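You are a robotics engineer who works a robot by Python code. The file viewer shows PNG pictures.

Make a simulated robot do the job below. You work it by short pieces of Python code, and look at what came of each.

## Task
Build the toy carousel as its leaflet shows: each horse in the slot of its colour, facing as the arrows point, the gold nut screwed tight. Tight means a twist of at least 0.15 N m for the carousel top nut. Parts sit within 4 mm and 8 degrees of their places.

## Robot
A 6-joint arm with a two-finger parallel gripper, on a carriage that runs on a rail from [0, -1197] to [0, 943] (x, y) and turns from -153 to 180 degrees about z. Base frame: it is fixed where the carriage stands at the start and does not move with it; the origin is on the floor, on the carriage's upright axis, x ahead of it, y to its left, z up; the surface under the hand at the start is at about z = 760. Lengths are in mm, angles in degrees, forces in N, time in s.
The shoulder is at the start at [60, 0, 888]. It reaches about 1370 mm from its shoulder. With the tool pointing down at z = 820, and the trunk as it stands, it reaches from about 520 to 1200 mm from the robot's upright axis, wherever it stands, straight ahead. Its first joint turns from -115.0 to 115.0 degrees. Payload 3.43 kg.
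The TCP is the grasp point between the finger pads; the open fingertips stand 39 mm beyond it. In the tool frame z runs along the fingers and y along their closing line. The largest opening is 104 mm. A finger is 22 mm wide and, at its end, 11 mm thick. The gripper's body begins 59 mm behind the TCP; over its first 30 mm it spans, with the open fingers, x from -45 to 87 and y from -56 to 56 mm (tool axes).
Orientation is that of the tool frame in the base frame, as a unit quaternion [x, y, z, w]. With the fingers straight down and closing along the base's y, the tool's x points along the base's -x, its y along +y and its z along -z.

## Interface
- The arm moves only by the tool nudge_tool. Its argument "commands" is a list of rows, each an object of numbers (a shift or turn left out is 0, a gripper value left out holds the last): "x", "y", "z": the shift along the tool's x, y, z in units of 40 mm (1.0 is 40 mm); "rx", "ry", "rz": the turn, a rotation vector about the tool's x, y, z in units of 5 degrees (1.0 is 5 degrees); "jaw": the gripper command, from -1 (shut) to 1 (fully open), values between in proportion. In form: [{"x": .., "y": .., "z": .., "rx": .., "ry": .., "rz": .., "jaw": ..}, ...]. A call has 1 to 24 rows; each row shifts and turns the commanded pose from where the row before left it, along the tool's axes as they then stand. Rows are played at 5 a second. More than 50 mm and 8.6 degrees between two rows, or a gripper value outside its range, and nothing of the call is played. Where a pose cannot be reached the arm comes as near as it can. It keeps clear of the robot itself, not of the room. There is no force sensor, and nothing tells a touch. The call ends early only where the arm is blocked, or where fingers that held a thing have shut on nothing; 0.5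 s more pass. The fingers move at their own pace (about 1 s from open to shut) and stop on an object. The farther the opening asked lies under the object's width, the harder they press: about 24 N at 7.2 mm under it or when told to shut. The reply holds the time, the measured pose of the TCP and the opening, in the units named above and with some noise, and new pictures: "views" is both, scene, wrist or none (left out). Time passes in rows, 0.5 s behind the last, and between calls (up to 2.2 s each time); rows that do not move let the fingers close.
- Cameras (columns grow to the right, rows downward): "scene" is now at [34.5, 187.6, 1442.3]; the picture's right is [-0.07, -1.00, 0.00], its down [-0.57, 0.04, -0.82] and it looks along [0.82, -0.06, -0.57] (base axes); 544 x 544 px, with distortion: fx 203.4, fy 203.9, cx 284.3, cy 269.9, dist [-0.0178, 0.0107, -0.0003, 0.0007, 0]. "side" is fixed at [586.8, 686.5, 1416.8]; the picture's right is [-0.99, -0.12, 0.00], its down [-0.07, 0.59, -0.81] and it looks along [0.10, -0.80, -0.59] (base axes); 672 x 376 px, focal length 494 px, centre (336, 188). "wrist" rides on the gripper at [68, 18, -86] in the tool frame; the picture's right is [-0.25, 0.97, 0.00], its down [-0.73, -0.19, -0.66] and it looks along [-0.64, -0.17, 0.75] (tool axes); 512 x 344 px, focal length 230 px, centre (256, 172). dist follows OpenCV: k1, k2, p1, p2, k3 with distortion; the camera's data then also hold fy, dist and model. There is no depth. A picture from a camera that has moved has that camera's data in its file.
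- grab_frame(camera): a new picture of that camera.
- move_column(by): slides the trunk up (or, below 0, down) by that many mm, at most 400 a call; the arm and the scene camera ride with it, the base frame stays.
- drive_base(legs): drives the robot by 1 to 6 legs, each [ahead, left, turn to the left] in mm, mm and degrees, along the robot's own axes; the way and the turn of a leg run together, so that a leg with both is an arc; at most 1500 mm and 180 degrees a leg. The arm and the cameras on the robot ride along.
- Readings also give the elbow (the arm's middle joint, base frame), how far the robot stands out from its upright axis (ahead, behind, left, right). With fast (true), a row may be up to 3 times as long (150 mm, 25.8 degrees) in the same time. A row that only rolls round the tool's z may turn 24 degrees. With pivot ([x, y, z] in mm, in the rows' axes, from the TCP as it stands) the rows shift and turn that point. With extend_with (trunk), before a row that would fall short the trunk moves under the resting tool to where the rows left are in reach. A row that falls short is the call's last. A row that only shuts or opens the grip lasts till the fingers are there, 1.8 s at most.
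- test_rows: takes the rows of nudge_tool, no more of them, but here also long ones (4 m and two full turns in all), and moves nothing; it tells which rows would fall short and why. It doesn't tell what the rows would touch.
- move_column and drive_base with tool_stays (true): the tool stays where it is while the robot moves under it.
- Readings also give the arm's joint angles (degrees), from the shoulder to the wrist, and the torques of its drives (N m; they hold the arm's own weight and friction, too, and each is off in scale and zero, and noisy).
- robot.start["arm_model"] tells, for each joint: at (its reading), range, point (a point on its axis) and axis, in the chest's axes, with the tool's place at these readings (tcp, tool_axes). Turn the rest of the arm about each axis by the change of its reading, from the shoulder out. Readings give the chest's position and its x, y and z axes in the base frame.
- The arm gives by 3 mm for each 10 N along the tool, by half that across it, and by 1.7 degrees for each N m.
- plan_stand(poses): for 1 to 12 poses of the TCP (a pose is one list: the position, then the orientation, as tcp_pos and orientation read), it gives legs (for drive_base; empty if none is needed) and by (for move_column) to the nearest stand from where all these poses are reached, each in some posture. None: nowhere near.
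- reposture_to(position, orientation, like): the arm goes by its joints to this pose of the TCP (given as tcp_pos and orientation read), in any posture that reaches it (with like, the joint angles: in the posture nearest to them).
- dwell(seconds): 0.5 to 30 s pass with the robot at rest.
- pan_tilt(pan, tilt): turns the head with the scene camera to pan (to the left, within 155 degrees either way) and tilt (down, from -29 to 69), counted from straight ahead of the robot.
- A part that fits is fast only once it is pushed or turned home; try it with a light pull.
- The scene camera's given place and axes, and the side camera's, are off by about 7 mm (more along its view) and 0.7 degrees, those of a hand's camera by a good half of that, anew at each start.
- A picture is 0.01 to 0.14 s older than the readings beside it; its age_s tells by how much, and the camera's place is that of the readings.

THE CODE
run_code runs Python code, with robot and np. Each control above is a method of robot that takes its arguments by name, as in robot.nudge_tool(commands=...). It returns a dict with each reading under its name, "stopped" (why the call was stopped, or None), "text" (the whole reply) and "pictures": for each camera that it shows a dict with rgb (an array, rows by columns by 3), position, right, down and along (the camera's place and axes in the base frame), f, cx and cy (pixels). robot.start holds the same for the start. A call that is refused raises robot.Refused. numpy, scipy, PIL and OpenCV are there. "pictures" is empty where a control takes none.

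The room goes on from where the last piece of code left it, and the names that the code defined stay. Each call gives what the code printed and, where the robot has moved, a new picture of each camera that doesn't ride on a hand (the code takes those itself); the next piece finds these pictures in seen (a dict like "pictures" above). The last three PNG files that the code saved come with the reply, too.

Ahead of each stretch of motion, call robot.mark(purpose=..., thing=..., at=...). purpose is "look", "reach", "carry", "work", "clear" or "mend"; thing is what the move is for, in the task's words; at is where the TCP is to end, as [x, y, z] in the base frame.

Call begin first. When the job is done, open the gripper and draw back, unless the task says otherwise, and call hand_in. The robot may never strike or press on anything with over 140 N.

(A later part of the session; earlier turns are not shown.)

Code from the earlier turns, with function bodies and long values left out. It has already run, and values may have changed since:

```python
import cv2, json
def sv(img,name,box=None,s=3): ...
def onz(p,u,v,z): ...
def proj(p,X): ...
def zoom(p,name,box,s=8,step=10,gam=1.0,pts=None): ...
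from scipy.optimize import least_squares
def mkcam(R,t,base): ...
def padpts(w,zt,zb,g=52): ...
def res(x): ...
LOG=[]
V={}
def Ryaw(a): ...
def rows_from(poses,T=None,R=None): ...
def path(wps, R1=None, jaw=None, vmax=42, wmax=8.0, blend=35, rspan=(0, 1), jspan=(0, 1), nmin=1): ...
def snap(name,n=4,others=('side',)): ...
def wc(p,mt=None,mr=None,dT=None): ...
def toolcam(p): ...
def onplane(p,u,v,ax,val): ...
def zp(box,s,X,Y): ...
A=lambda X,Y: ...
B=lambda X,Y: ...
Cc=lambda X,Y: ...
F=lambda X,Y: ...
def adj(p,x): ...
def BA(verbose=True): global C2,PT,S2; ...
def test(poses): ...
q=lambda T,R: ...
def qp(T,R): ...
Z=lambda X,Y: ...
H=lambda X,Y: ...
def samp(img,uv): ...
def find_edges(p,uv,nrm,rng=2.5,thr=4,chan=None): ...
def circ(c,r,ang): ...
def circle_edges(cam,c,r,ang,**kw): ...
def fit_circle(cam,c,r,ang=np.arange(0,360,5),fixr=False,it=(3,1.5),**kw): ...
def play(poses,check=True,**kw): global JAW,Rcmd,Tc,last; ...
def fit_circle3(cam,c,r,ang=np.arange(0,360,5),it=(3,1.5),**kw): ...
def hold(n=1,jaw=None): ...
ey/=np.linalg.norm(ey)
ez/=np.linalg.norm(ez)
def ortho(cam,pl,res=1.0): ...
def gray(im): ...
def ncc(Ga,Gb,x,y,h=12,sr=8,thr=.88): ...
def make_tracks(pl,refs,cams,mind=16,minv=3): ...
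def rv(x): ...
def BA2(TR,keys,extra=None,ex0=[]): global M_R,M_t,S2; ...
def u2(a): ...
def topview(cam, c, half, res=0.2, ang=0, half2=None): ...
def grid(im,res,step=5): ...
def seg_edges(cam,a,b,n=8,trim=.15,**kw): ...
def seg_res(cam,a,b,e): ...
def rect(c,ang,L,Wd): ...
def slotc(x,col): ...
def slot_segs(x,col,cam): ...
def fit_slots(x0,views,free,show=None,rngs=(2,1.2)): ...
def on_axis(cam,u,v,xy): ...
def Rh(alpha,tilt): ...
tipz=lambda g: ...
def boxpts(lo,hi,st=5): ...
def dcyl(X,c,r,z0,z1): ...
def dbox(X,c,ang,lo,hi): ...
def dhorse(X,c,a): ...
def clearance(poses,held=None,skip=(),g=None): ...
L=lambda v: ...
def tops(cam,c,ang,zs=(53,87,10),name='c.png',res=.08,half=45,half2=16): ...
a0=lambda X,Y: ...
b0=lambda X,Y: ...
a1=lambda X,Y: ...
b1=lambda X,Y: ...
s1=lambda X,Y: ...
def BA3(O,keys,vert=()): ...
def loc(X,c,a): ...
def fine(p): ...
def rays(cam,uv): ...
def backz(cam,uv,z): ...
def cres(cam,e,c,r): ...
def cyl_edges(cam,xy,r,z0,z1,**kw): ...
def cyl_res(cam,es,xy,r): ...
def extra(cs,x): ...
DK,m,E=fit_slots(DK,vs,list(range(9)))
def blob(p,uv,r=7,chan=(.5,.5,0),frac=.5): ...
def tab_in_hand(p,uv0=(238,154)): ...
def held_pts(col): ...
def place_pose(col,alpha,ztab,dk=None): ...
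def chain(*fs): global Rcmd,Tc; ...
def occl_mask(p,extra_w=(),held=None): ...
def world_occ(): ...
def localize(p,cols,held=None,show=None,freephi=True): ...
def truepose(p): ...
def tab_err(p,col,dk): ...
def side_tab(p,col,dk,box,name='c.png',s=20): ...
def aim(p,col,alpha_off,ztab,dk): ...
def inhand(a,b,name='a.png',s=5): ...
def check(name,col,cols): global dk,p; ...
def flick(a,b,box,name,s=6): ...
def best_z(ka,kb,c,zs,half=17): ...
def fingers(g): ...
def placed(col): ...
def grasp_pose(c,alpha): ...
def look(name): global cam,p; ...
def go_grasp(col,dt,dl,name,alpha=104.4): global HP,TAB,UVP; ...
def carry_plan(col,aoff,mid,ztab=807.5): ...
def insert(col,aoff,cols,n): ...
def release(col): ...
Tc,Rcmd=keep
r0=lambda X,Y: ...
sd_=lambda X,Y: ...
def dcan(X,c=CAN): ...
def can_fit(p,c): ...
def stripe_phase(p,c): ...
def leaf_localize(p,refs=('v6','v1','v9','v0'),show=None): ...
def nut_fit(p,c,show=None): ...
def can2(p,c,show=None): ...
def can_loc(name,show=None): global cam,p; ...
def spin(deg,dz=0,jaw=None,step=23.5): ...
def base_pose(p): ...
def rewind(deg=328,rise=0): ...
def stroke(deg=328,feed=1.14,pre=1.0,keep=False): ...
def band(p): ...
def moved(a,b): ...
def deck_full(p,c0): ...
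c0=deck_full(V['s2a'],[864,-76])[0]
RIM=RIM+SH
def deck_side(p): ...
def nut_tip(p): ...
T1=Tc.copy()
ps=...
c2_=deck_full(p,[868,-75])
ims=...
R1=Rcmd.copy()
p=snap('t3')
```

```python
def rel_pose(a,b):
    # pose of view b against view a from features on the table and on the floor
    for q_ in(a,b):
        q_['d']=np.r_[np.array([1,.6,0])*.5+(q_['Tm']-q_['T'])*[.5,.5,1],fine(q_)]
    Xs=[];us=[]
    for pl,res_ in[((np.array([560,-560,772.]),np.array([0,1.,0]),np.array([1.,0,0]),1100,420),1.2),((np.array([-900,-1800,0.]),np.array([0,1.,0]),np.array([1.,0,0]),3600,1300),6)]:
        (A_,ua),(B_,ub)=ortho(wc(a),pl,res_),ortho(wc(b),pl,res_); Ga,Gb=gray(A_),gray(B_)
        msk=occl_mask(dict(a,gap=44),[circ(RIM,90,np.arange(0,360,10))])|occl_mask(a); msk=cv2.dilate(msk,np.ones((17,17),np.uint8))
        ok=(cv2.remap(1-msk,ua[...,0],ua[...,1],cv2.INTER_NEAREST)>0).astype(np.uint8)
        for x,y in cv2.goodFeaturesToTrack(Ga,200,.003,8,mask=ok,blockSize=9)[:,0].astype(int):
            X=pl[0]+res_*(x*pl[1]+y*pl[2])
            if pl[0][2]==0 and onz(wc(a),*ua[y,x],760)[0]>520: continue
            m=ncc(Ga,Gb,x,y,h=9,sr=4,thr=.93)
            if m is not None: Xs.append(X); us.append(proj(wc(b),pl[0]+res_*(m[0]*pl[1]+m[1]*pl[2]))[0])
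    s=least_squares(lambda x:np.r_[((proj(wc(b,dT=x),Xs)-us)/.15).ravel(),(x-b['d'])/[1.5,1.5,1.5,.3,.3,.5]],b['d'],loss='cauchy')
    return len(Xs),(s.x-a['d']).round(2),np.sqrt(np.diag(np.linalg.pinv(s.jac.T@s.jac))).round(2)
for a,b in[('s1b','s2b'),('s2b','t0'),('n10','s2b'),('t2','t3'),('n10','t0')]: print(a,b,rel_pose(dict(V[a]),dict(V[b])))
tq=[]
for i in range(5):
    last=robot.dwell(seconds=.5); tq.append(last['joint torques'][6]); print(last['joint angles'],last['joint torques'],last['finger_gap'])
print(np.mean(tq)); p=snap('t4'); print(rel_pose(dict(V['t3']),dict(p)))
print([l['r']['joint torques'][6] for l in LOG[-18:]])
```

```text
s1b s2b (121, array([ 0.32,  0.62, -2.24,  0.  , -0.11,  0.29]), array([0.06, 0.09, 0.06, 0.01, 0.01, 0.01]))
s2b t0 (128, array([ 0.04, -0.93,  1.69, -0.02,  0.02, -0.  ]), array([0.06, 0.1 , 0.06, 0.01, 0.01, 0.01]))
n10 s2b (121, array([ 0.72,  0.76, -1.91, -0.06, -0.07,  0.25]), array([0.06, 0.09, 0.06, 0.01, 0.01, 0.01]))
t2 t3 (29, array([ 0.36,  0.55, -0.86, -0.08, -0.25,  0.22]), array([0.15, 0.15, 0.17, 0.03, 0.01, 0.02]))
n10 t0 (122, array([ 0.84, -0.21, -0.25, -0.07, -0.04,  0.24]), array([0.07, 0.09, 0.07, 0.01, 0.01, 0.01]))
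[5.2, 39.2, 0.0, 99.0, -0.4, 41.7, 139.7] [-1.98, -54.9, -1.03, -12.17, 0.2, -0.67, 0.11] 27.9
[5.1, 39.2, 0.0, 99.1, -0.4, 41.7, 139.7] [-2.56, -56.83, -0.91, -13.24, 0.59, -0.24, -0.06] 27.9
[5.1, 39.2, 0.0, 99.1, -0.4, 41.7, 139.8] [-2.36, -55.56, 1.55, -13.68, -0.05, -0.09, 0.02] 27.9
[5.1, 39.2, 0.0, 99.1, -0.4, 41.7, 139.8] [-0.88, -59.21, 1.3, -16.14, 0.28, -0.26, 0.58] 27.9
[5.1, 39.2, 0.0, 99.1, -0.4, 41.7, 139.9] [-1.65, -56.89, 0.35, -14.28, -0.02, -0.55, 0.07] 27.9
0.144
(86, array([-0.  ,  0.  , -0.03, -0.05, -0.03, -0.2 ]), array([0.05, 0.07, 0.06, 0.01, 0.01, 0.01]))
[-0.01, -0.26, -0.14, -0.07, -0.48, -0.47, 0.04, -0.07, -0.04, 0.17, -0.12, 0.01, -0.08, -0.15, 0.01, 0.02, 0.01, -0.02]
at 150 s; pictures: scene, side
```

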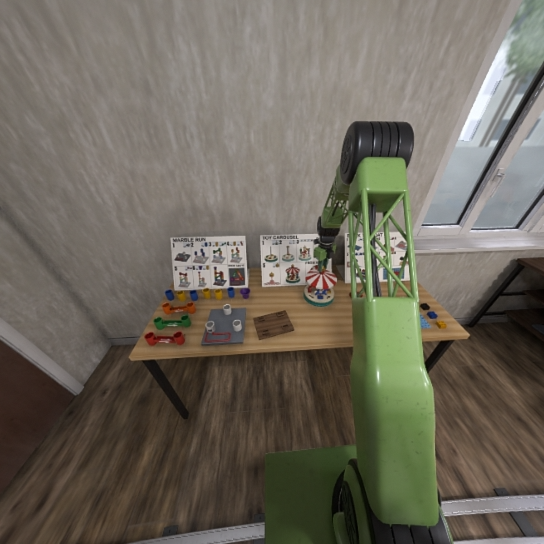

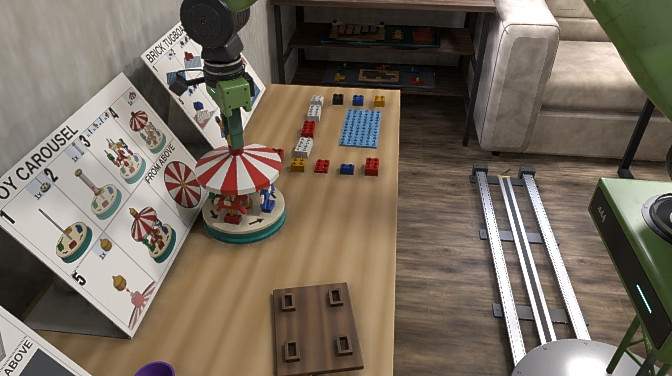

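```python
robot.mark(purpose='clear',thing='gold nut',at=[800.,-60.,1075.])
play([(Tc+[0,0,1.5],Rcmd,60),(Tc+[0,0,1.5],Rcmd,60)])
p=snap('t5'); print(rel_pose(dict(V['t4']),dict(p)),rel_pose(dict(V['t3']),dict(p)))
sv(np.hstack([(255*(V[k]['rgb'][85:180,212:300]/255.)**.7).astype(np.uint8) for k in['t3','t5']]),'a.png',s=7)
flick(V['t2']['side'],p['side'],(190,110,300,250),'c.png')
```

```text
t 151.0 cmd [868.6 -75.2 965.3] err [2.1 1.7 0.3] [-0.22  0.09  0.28] gap 59.4 stop None 
  q [5.1, 39.3, 0.0, 98.8, -0.4, 42.2, 139.9] tq [-3.11, -59.94, 1.19, -15.45, 0.17, -0.11, -0.04]
(79, array([ 0.44, -0.06, -2.2 ,  0.03,  0.47,  0.03]), array([0.06, 0.08, 0.07, 0.01, 0.01, 0.01])) (79, array([ 0.46, -0.03, -2.18, -0.02,  0.43, -0.17]), array([0.06, 0.08, 0.07, 0.01, 0.01, 0.01]))
at 151 s; pictures: scene, side, a.png, c.png
```

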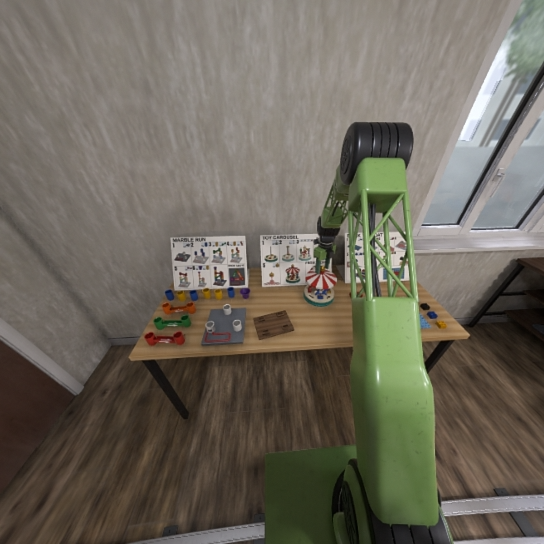

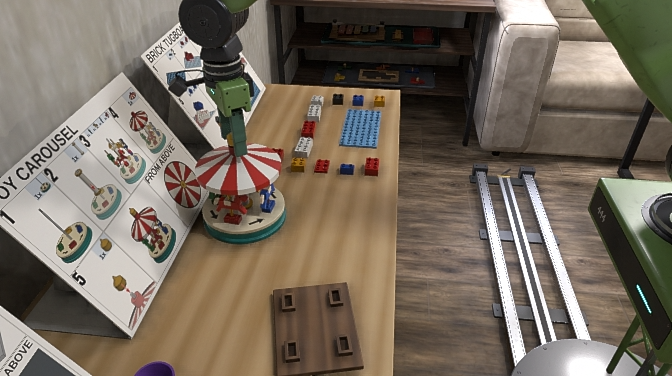

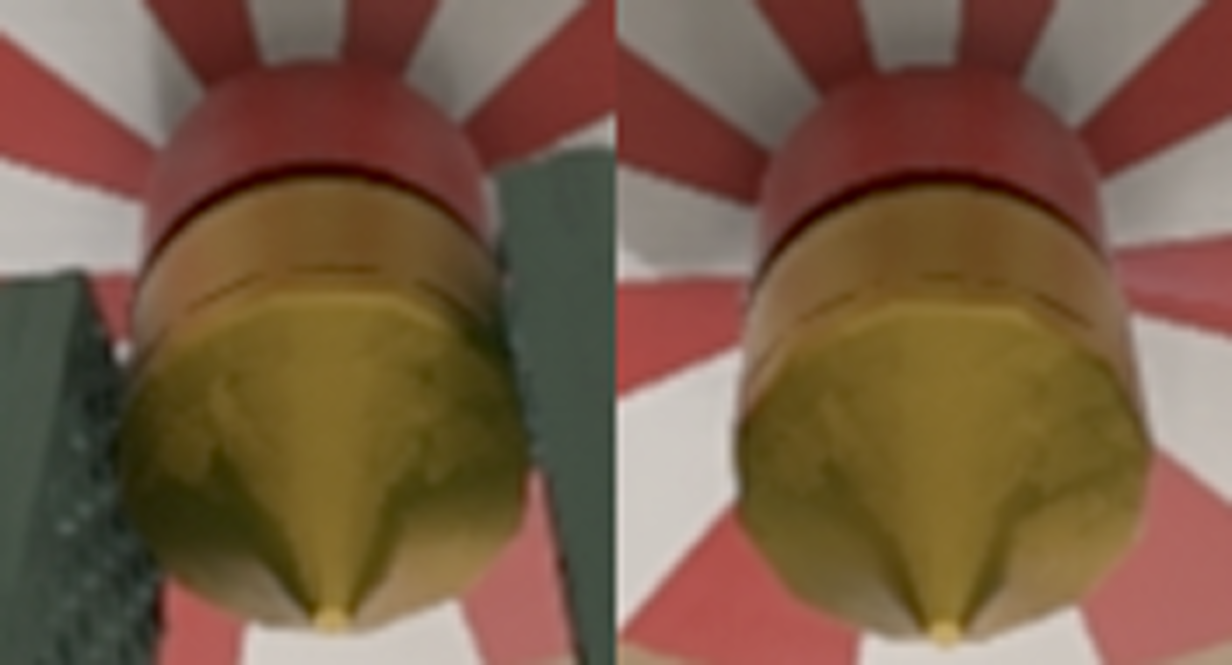

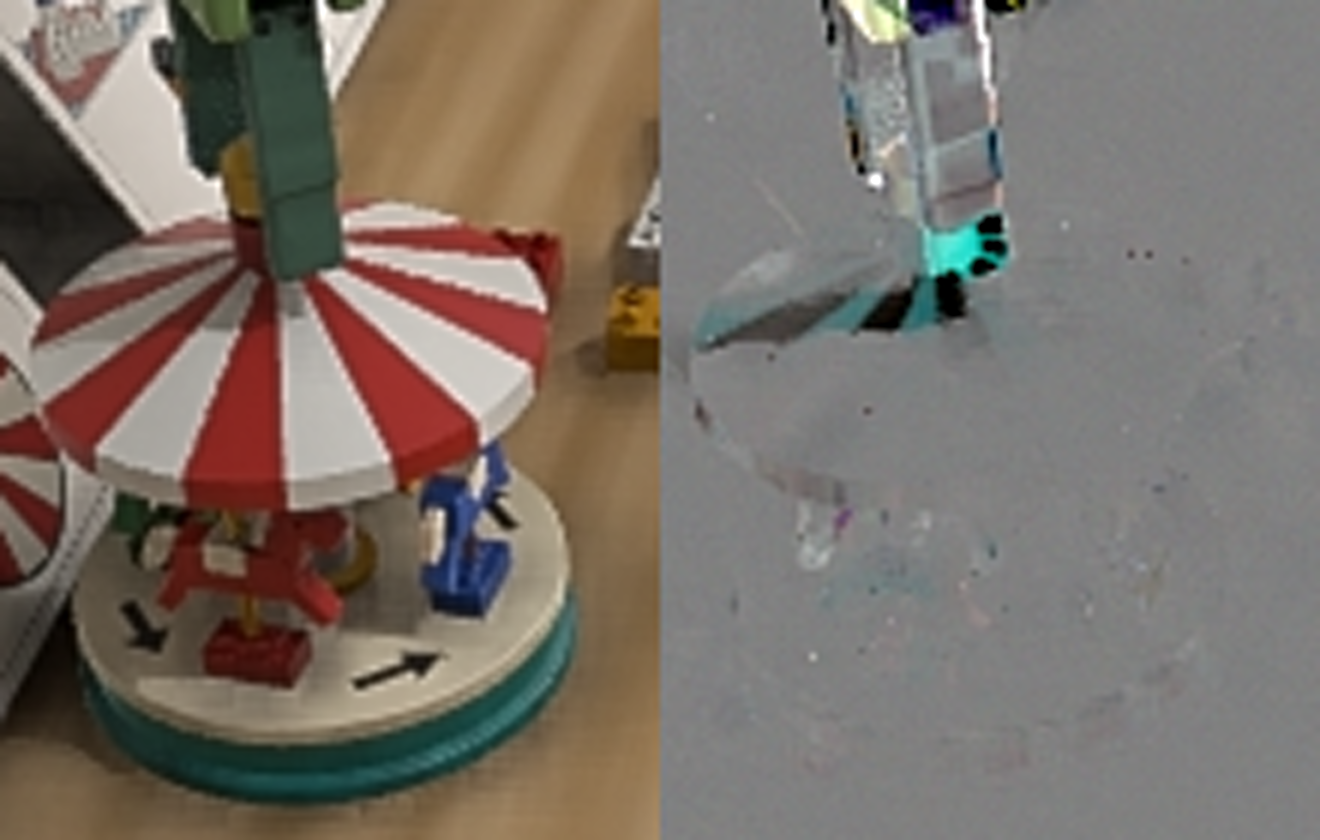

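```python
robot.mark(purpose='clear', thing='gold nut', at=[800,-60,1075])
r=play(path([Tc+[0,0,60],[800,-60,1075]],jaw=104,jspan=(.4,1)))
p=snap('end'); zoom(p['side'],'c.png',(190,110,300,250),s=8)
```

```text
t 152.4 cmd [ 800.  -60. 1075.] err [ 0.7  0.8 -0.5] [-0.15 -0.13  0.39] gap 104.2 stop None 
  q [4.5, 29.0, 0.0, 103.8, -0.4, 47.4, 140.5] tq [-0.56, -51.69, 1.92, -14.06, 0.24, -0.07, 0.08]
at 152 s; pictures: scene, side, c.png
```

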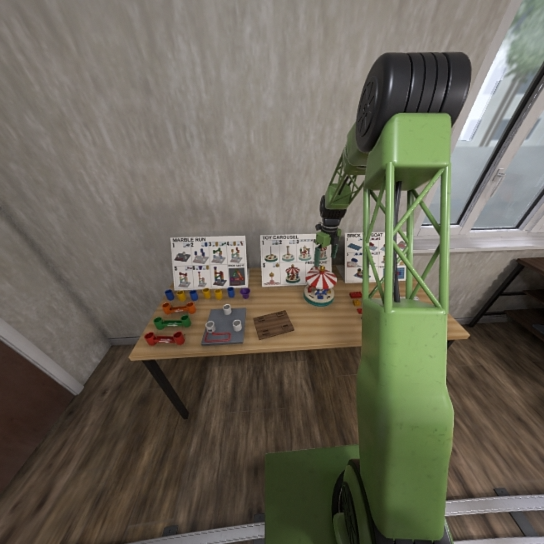

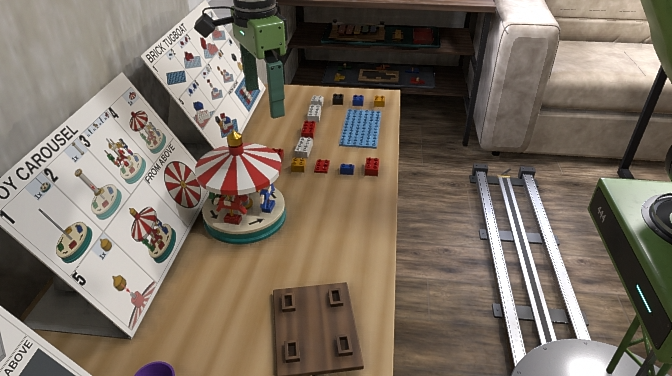

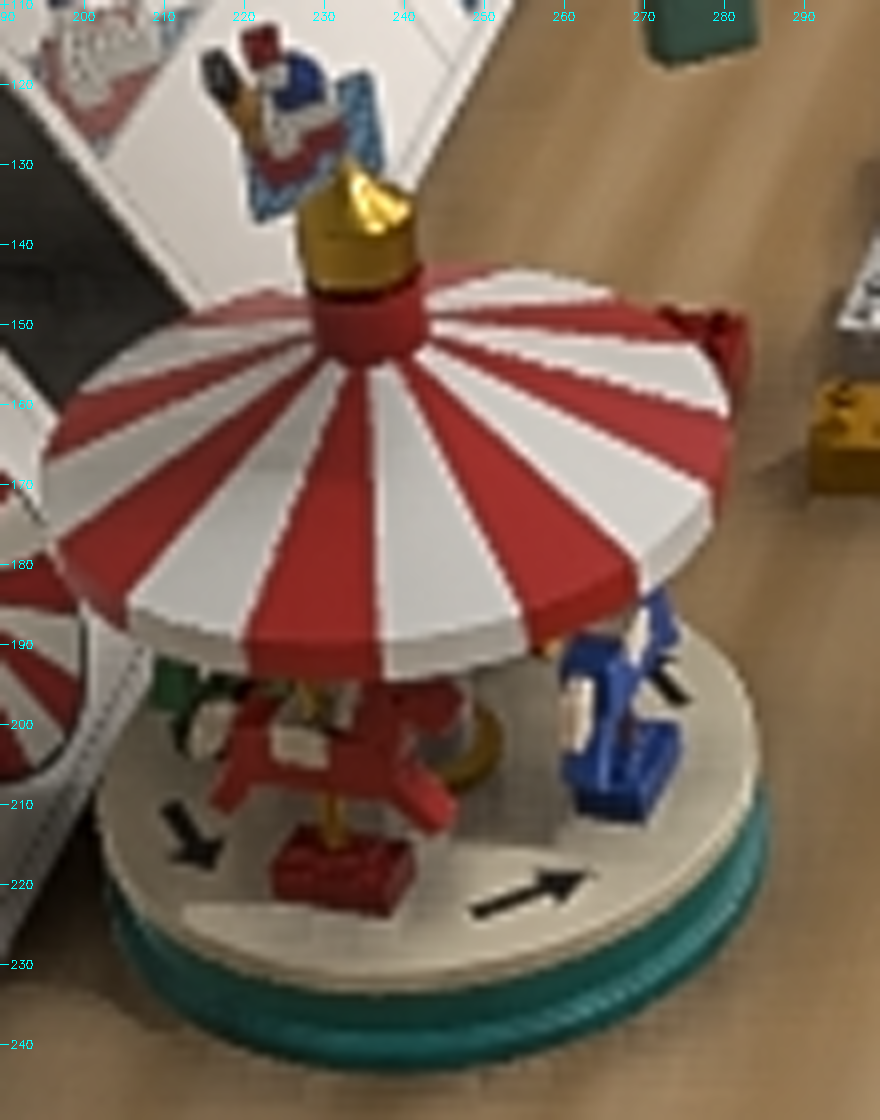

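```python
s_=robot.grab_frame(camera='scene')['pictures']['scene']
zoom(s_,'a.png',(290,250,350,315),s=12)
w_=robot.grab_frame(camera='wrist')['pictures']['wrist']
from PIL import Image
Image.fromarray(w_['rgb']).resize((1024,688),Image.LANCZOS).save('b.png')
```

```text
at 152 s; pictures: a.png, b.png
```

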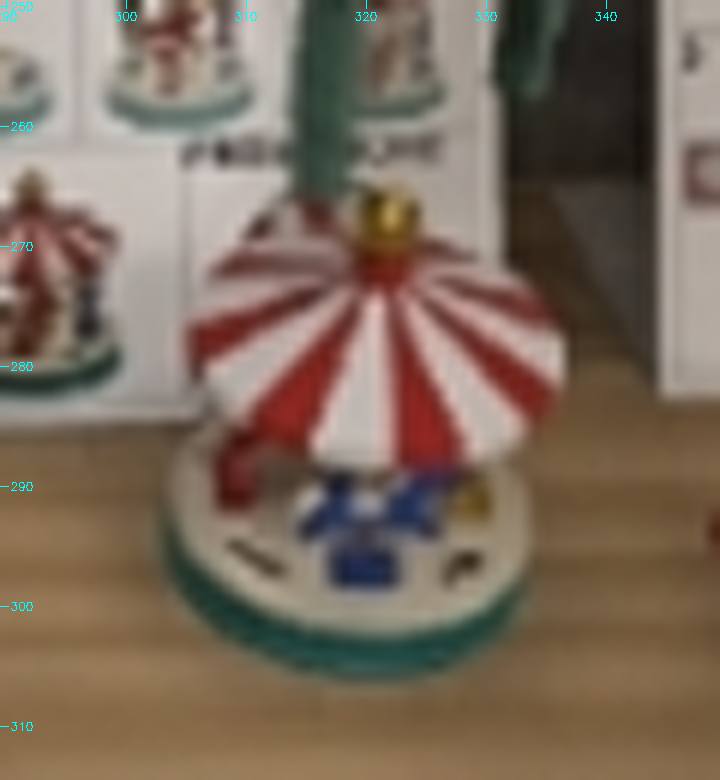

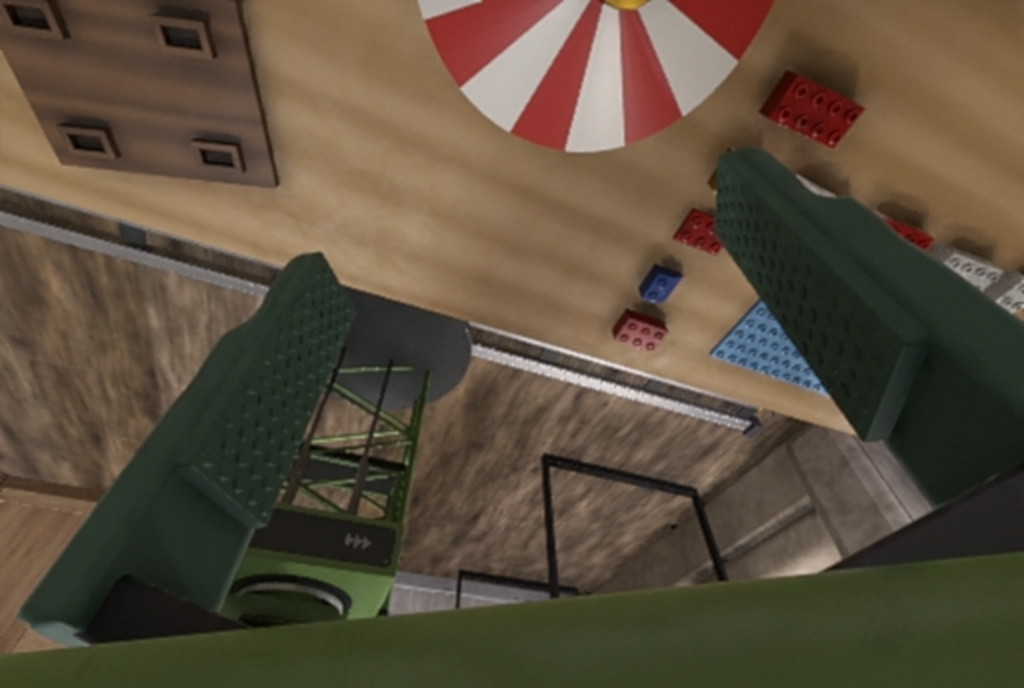

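Request:
hand_in()

```text
Handed in.
```

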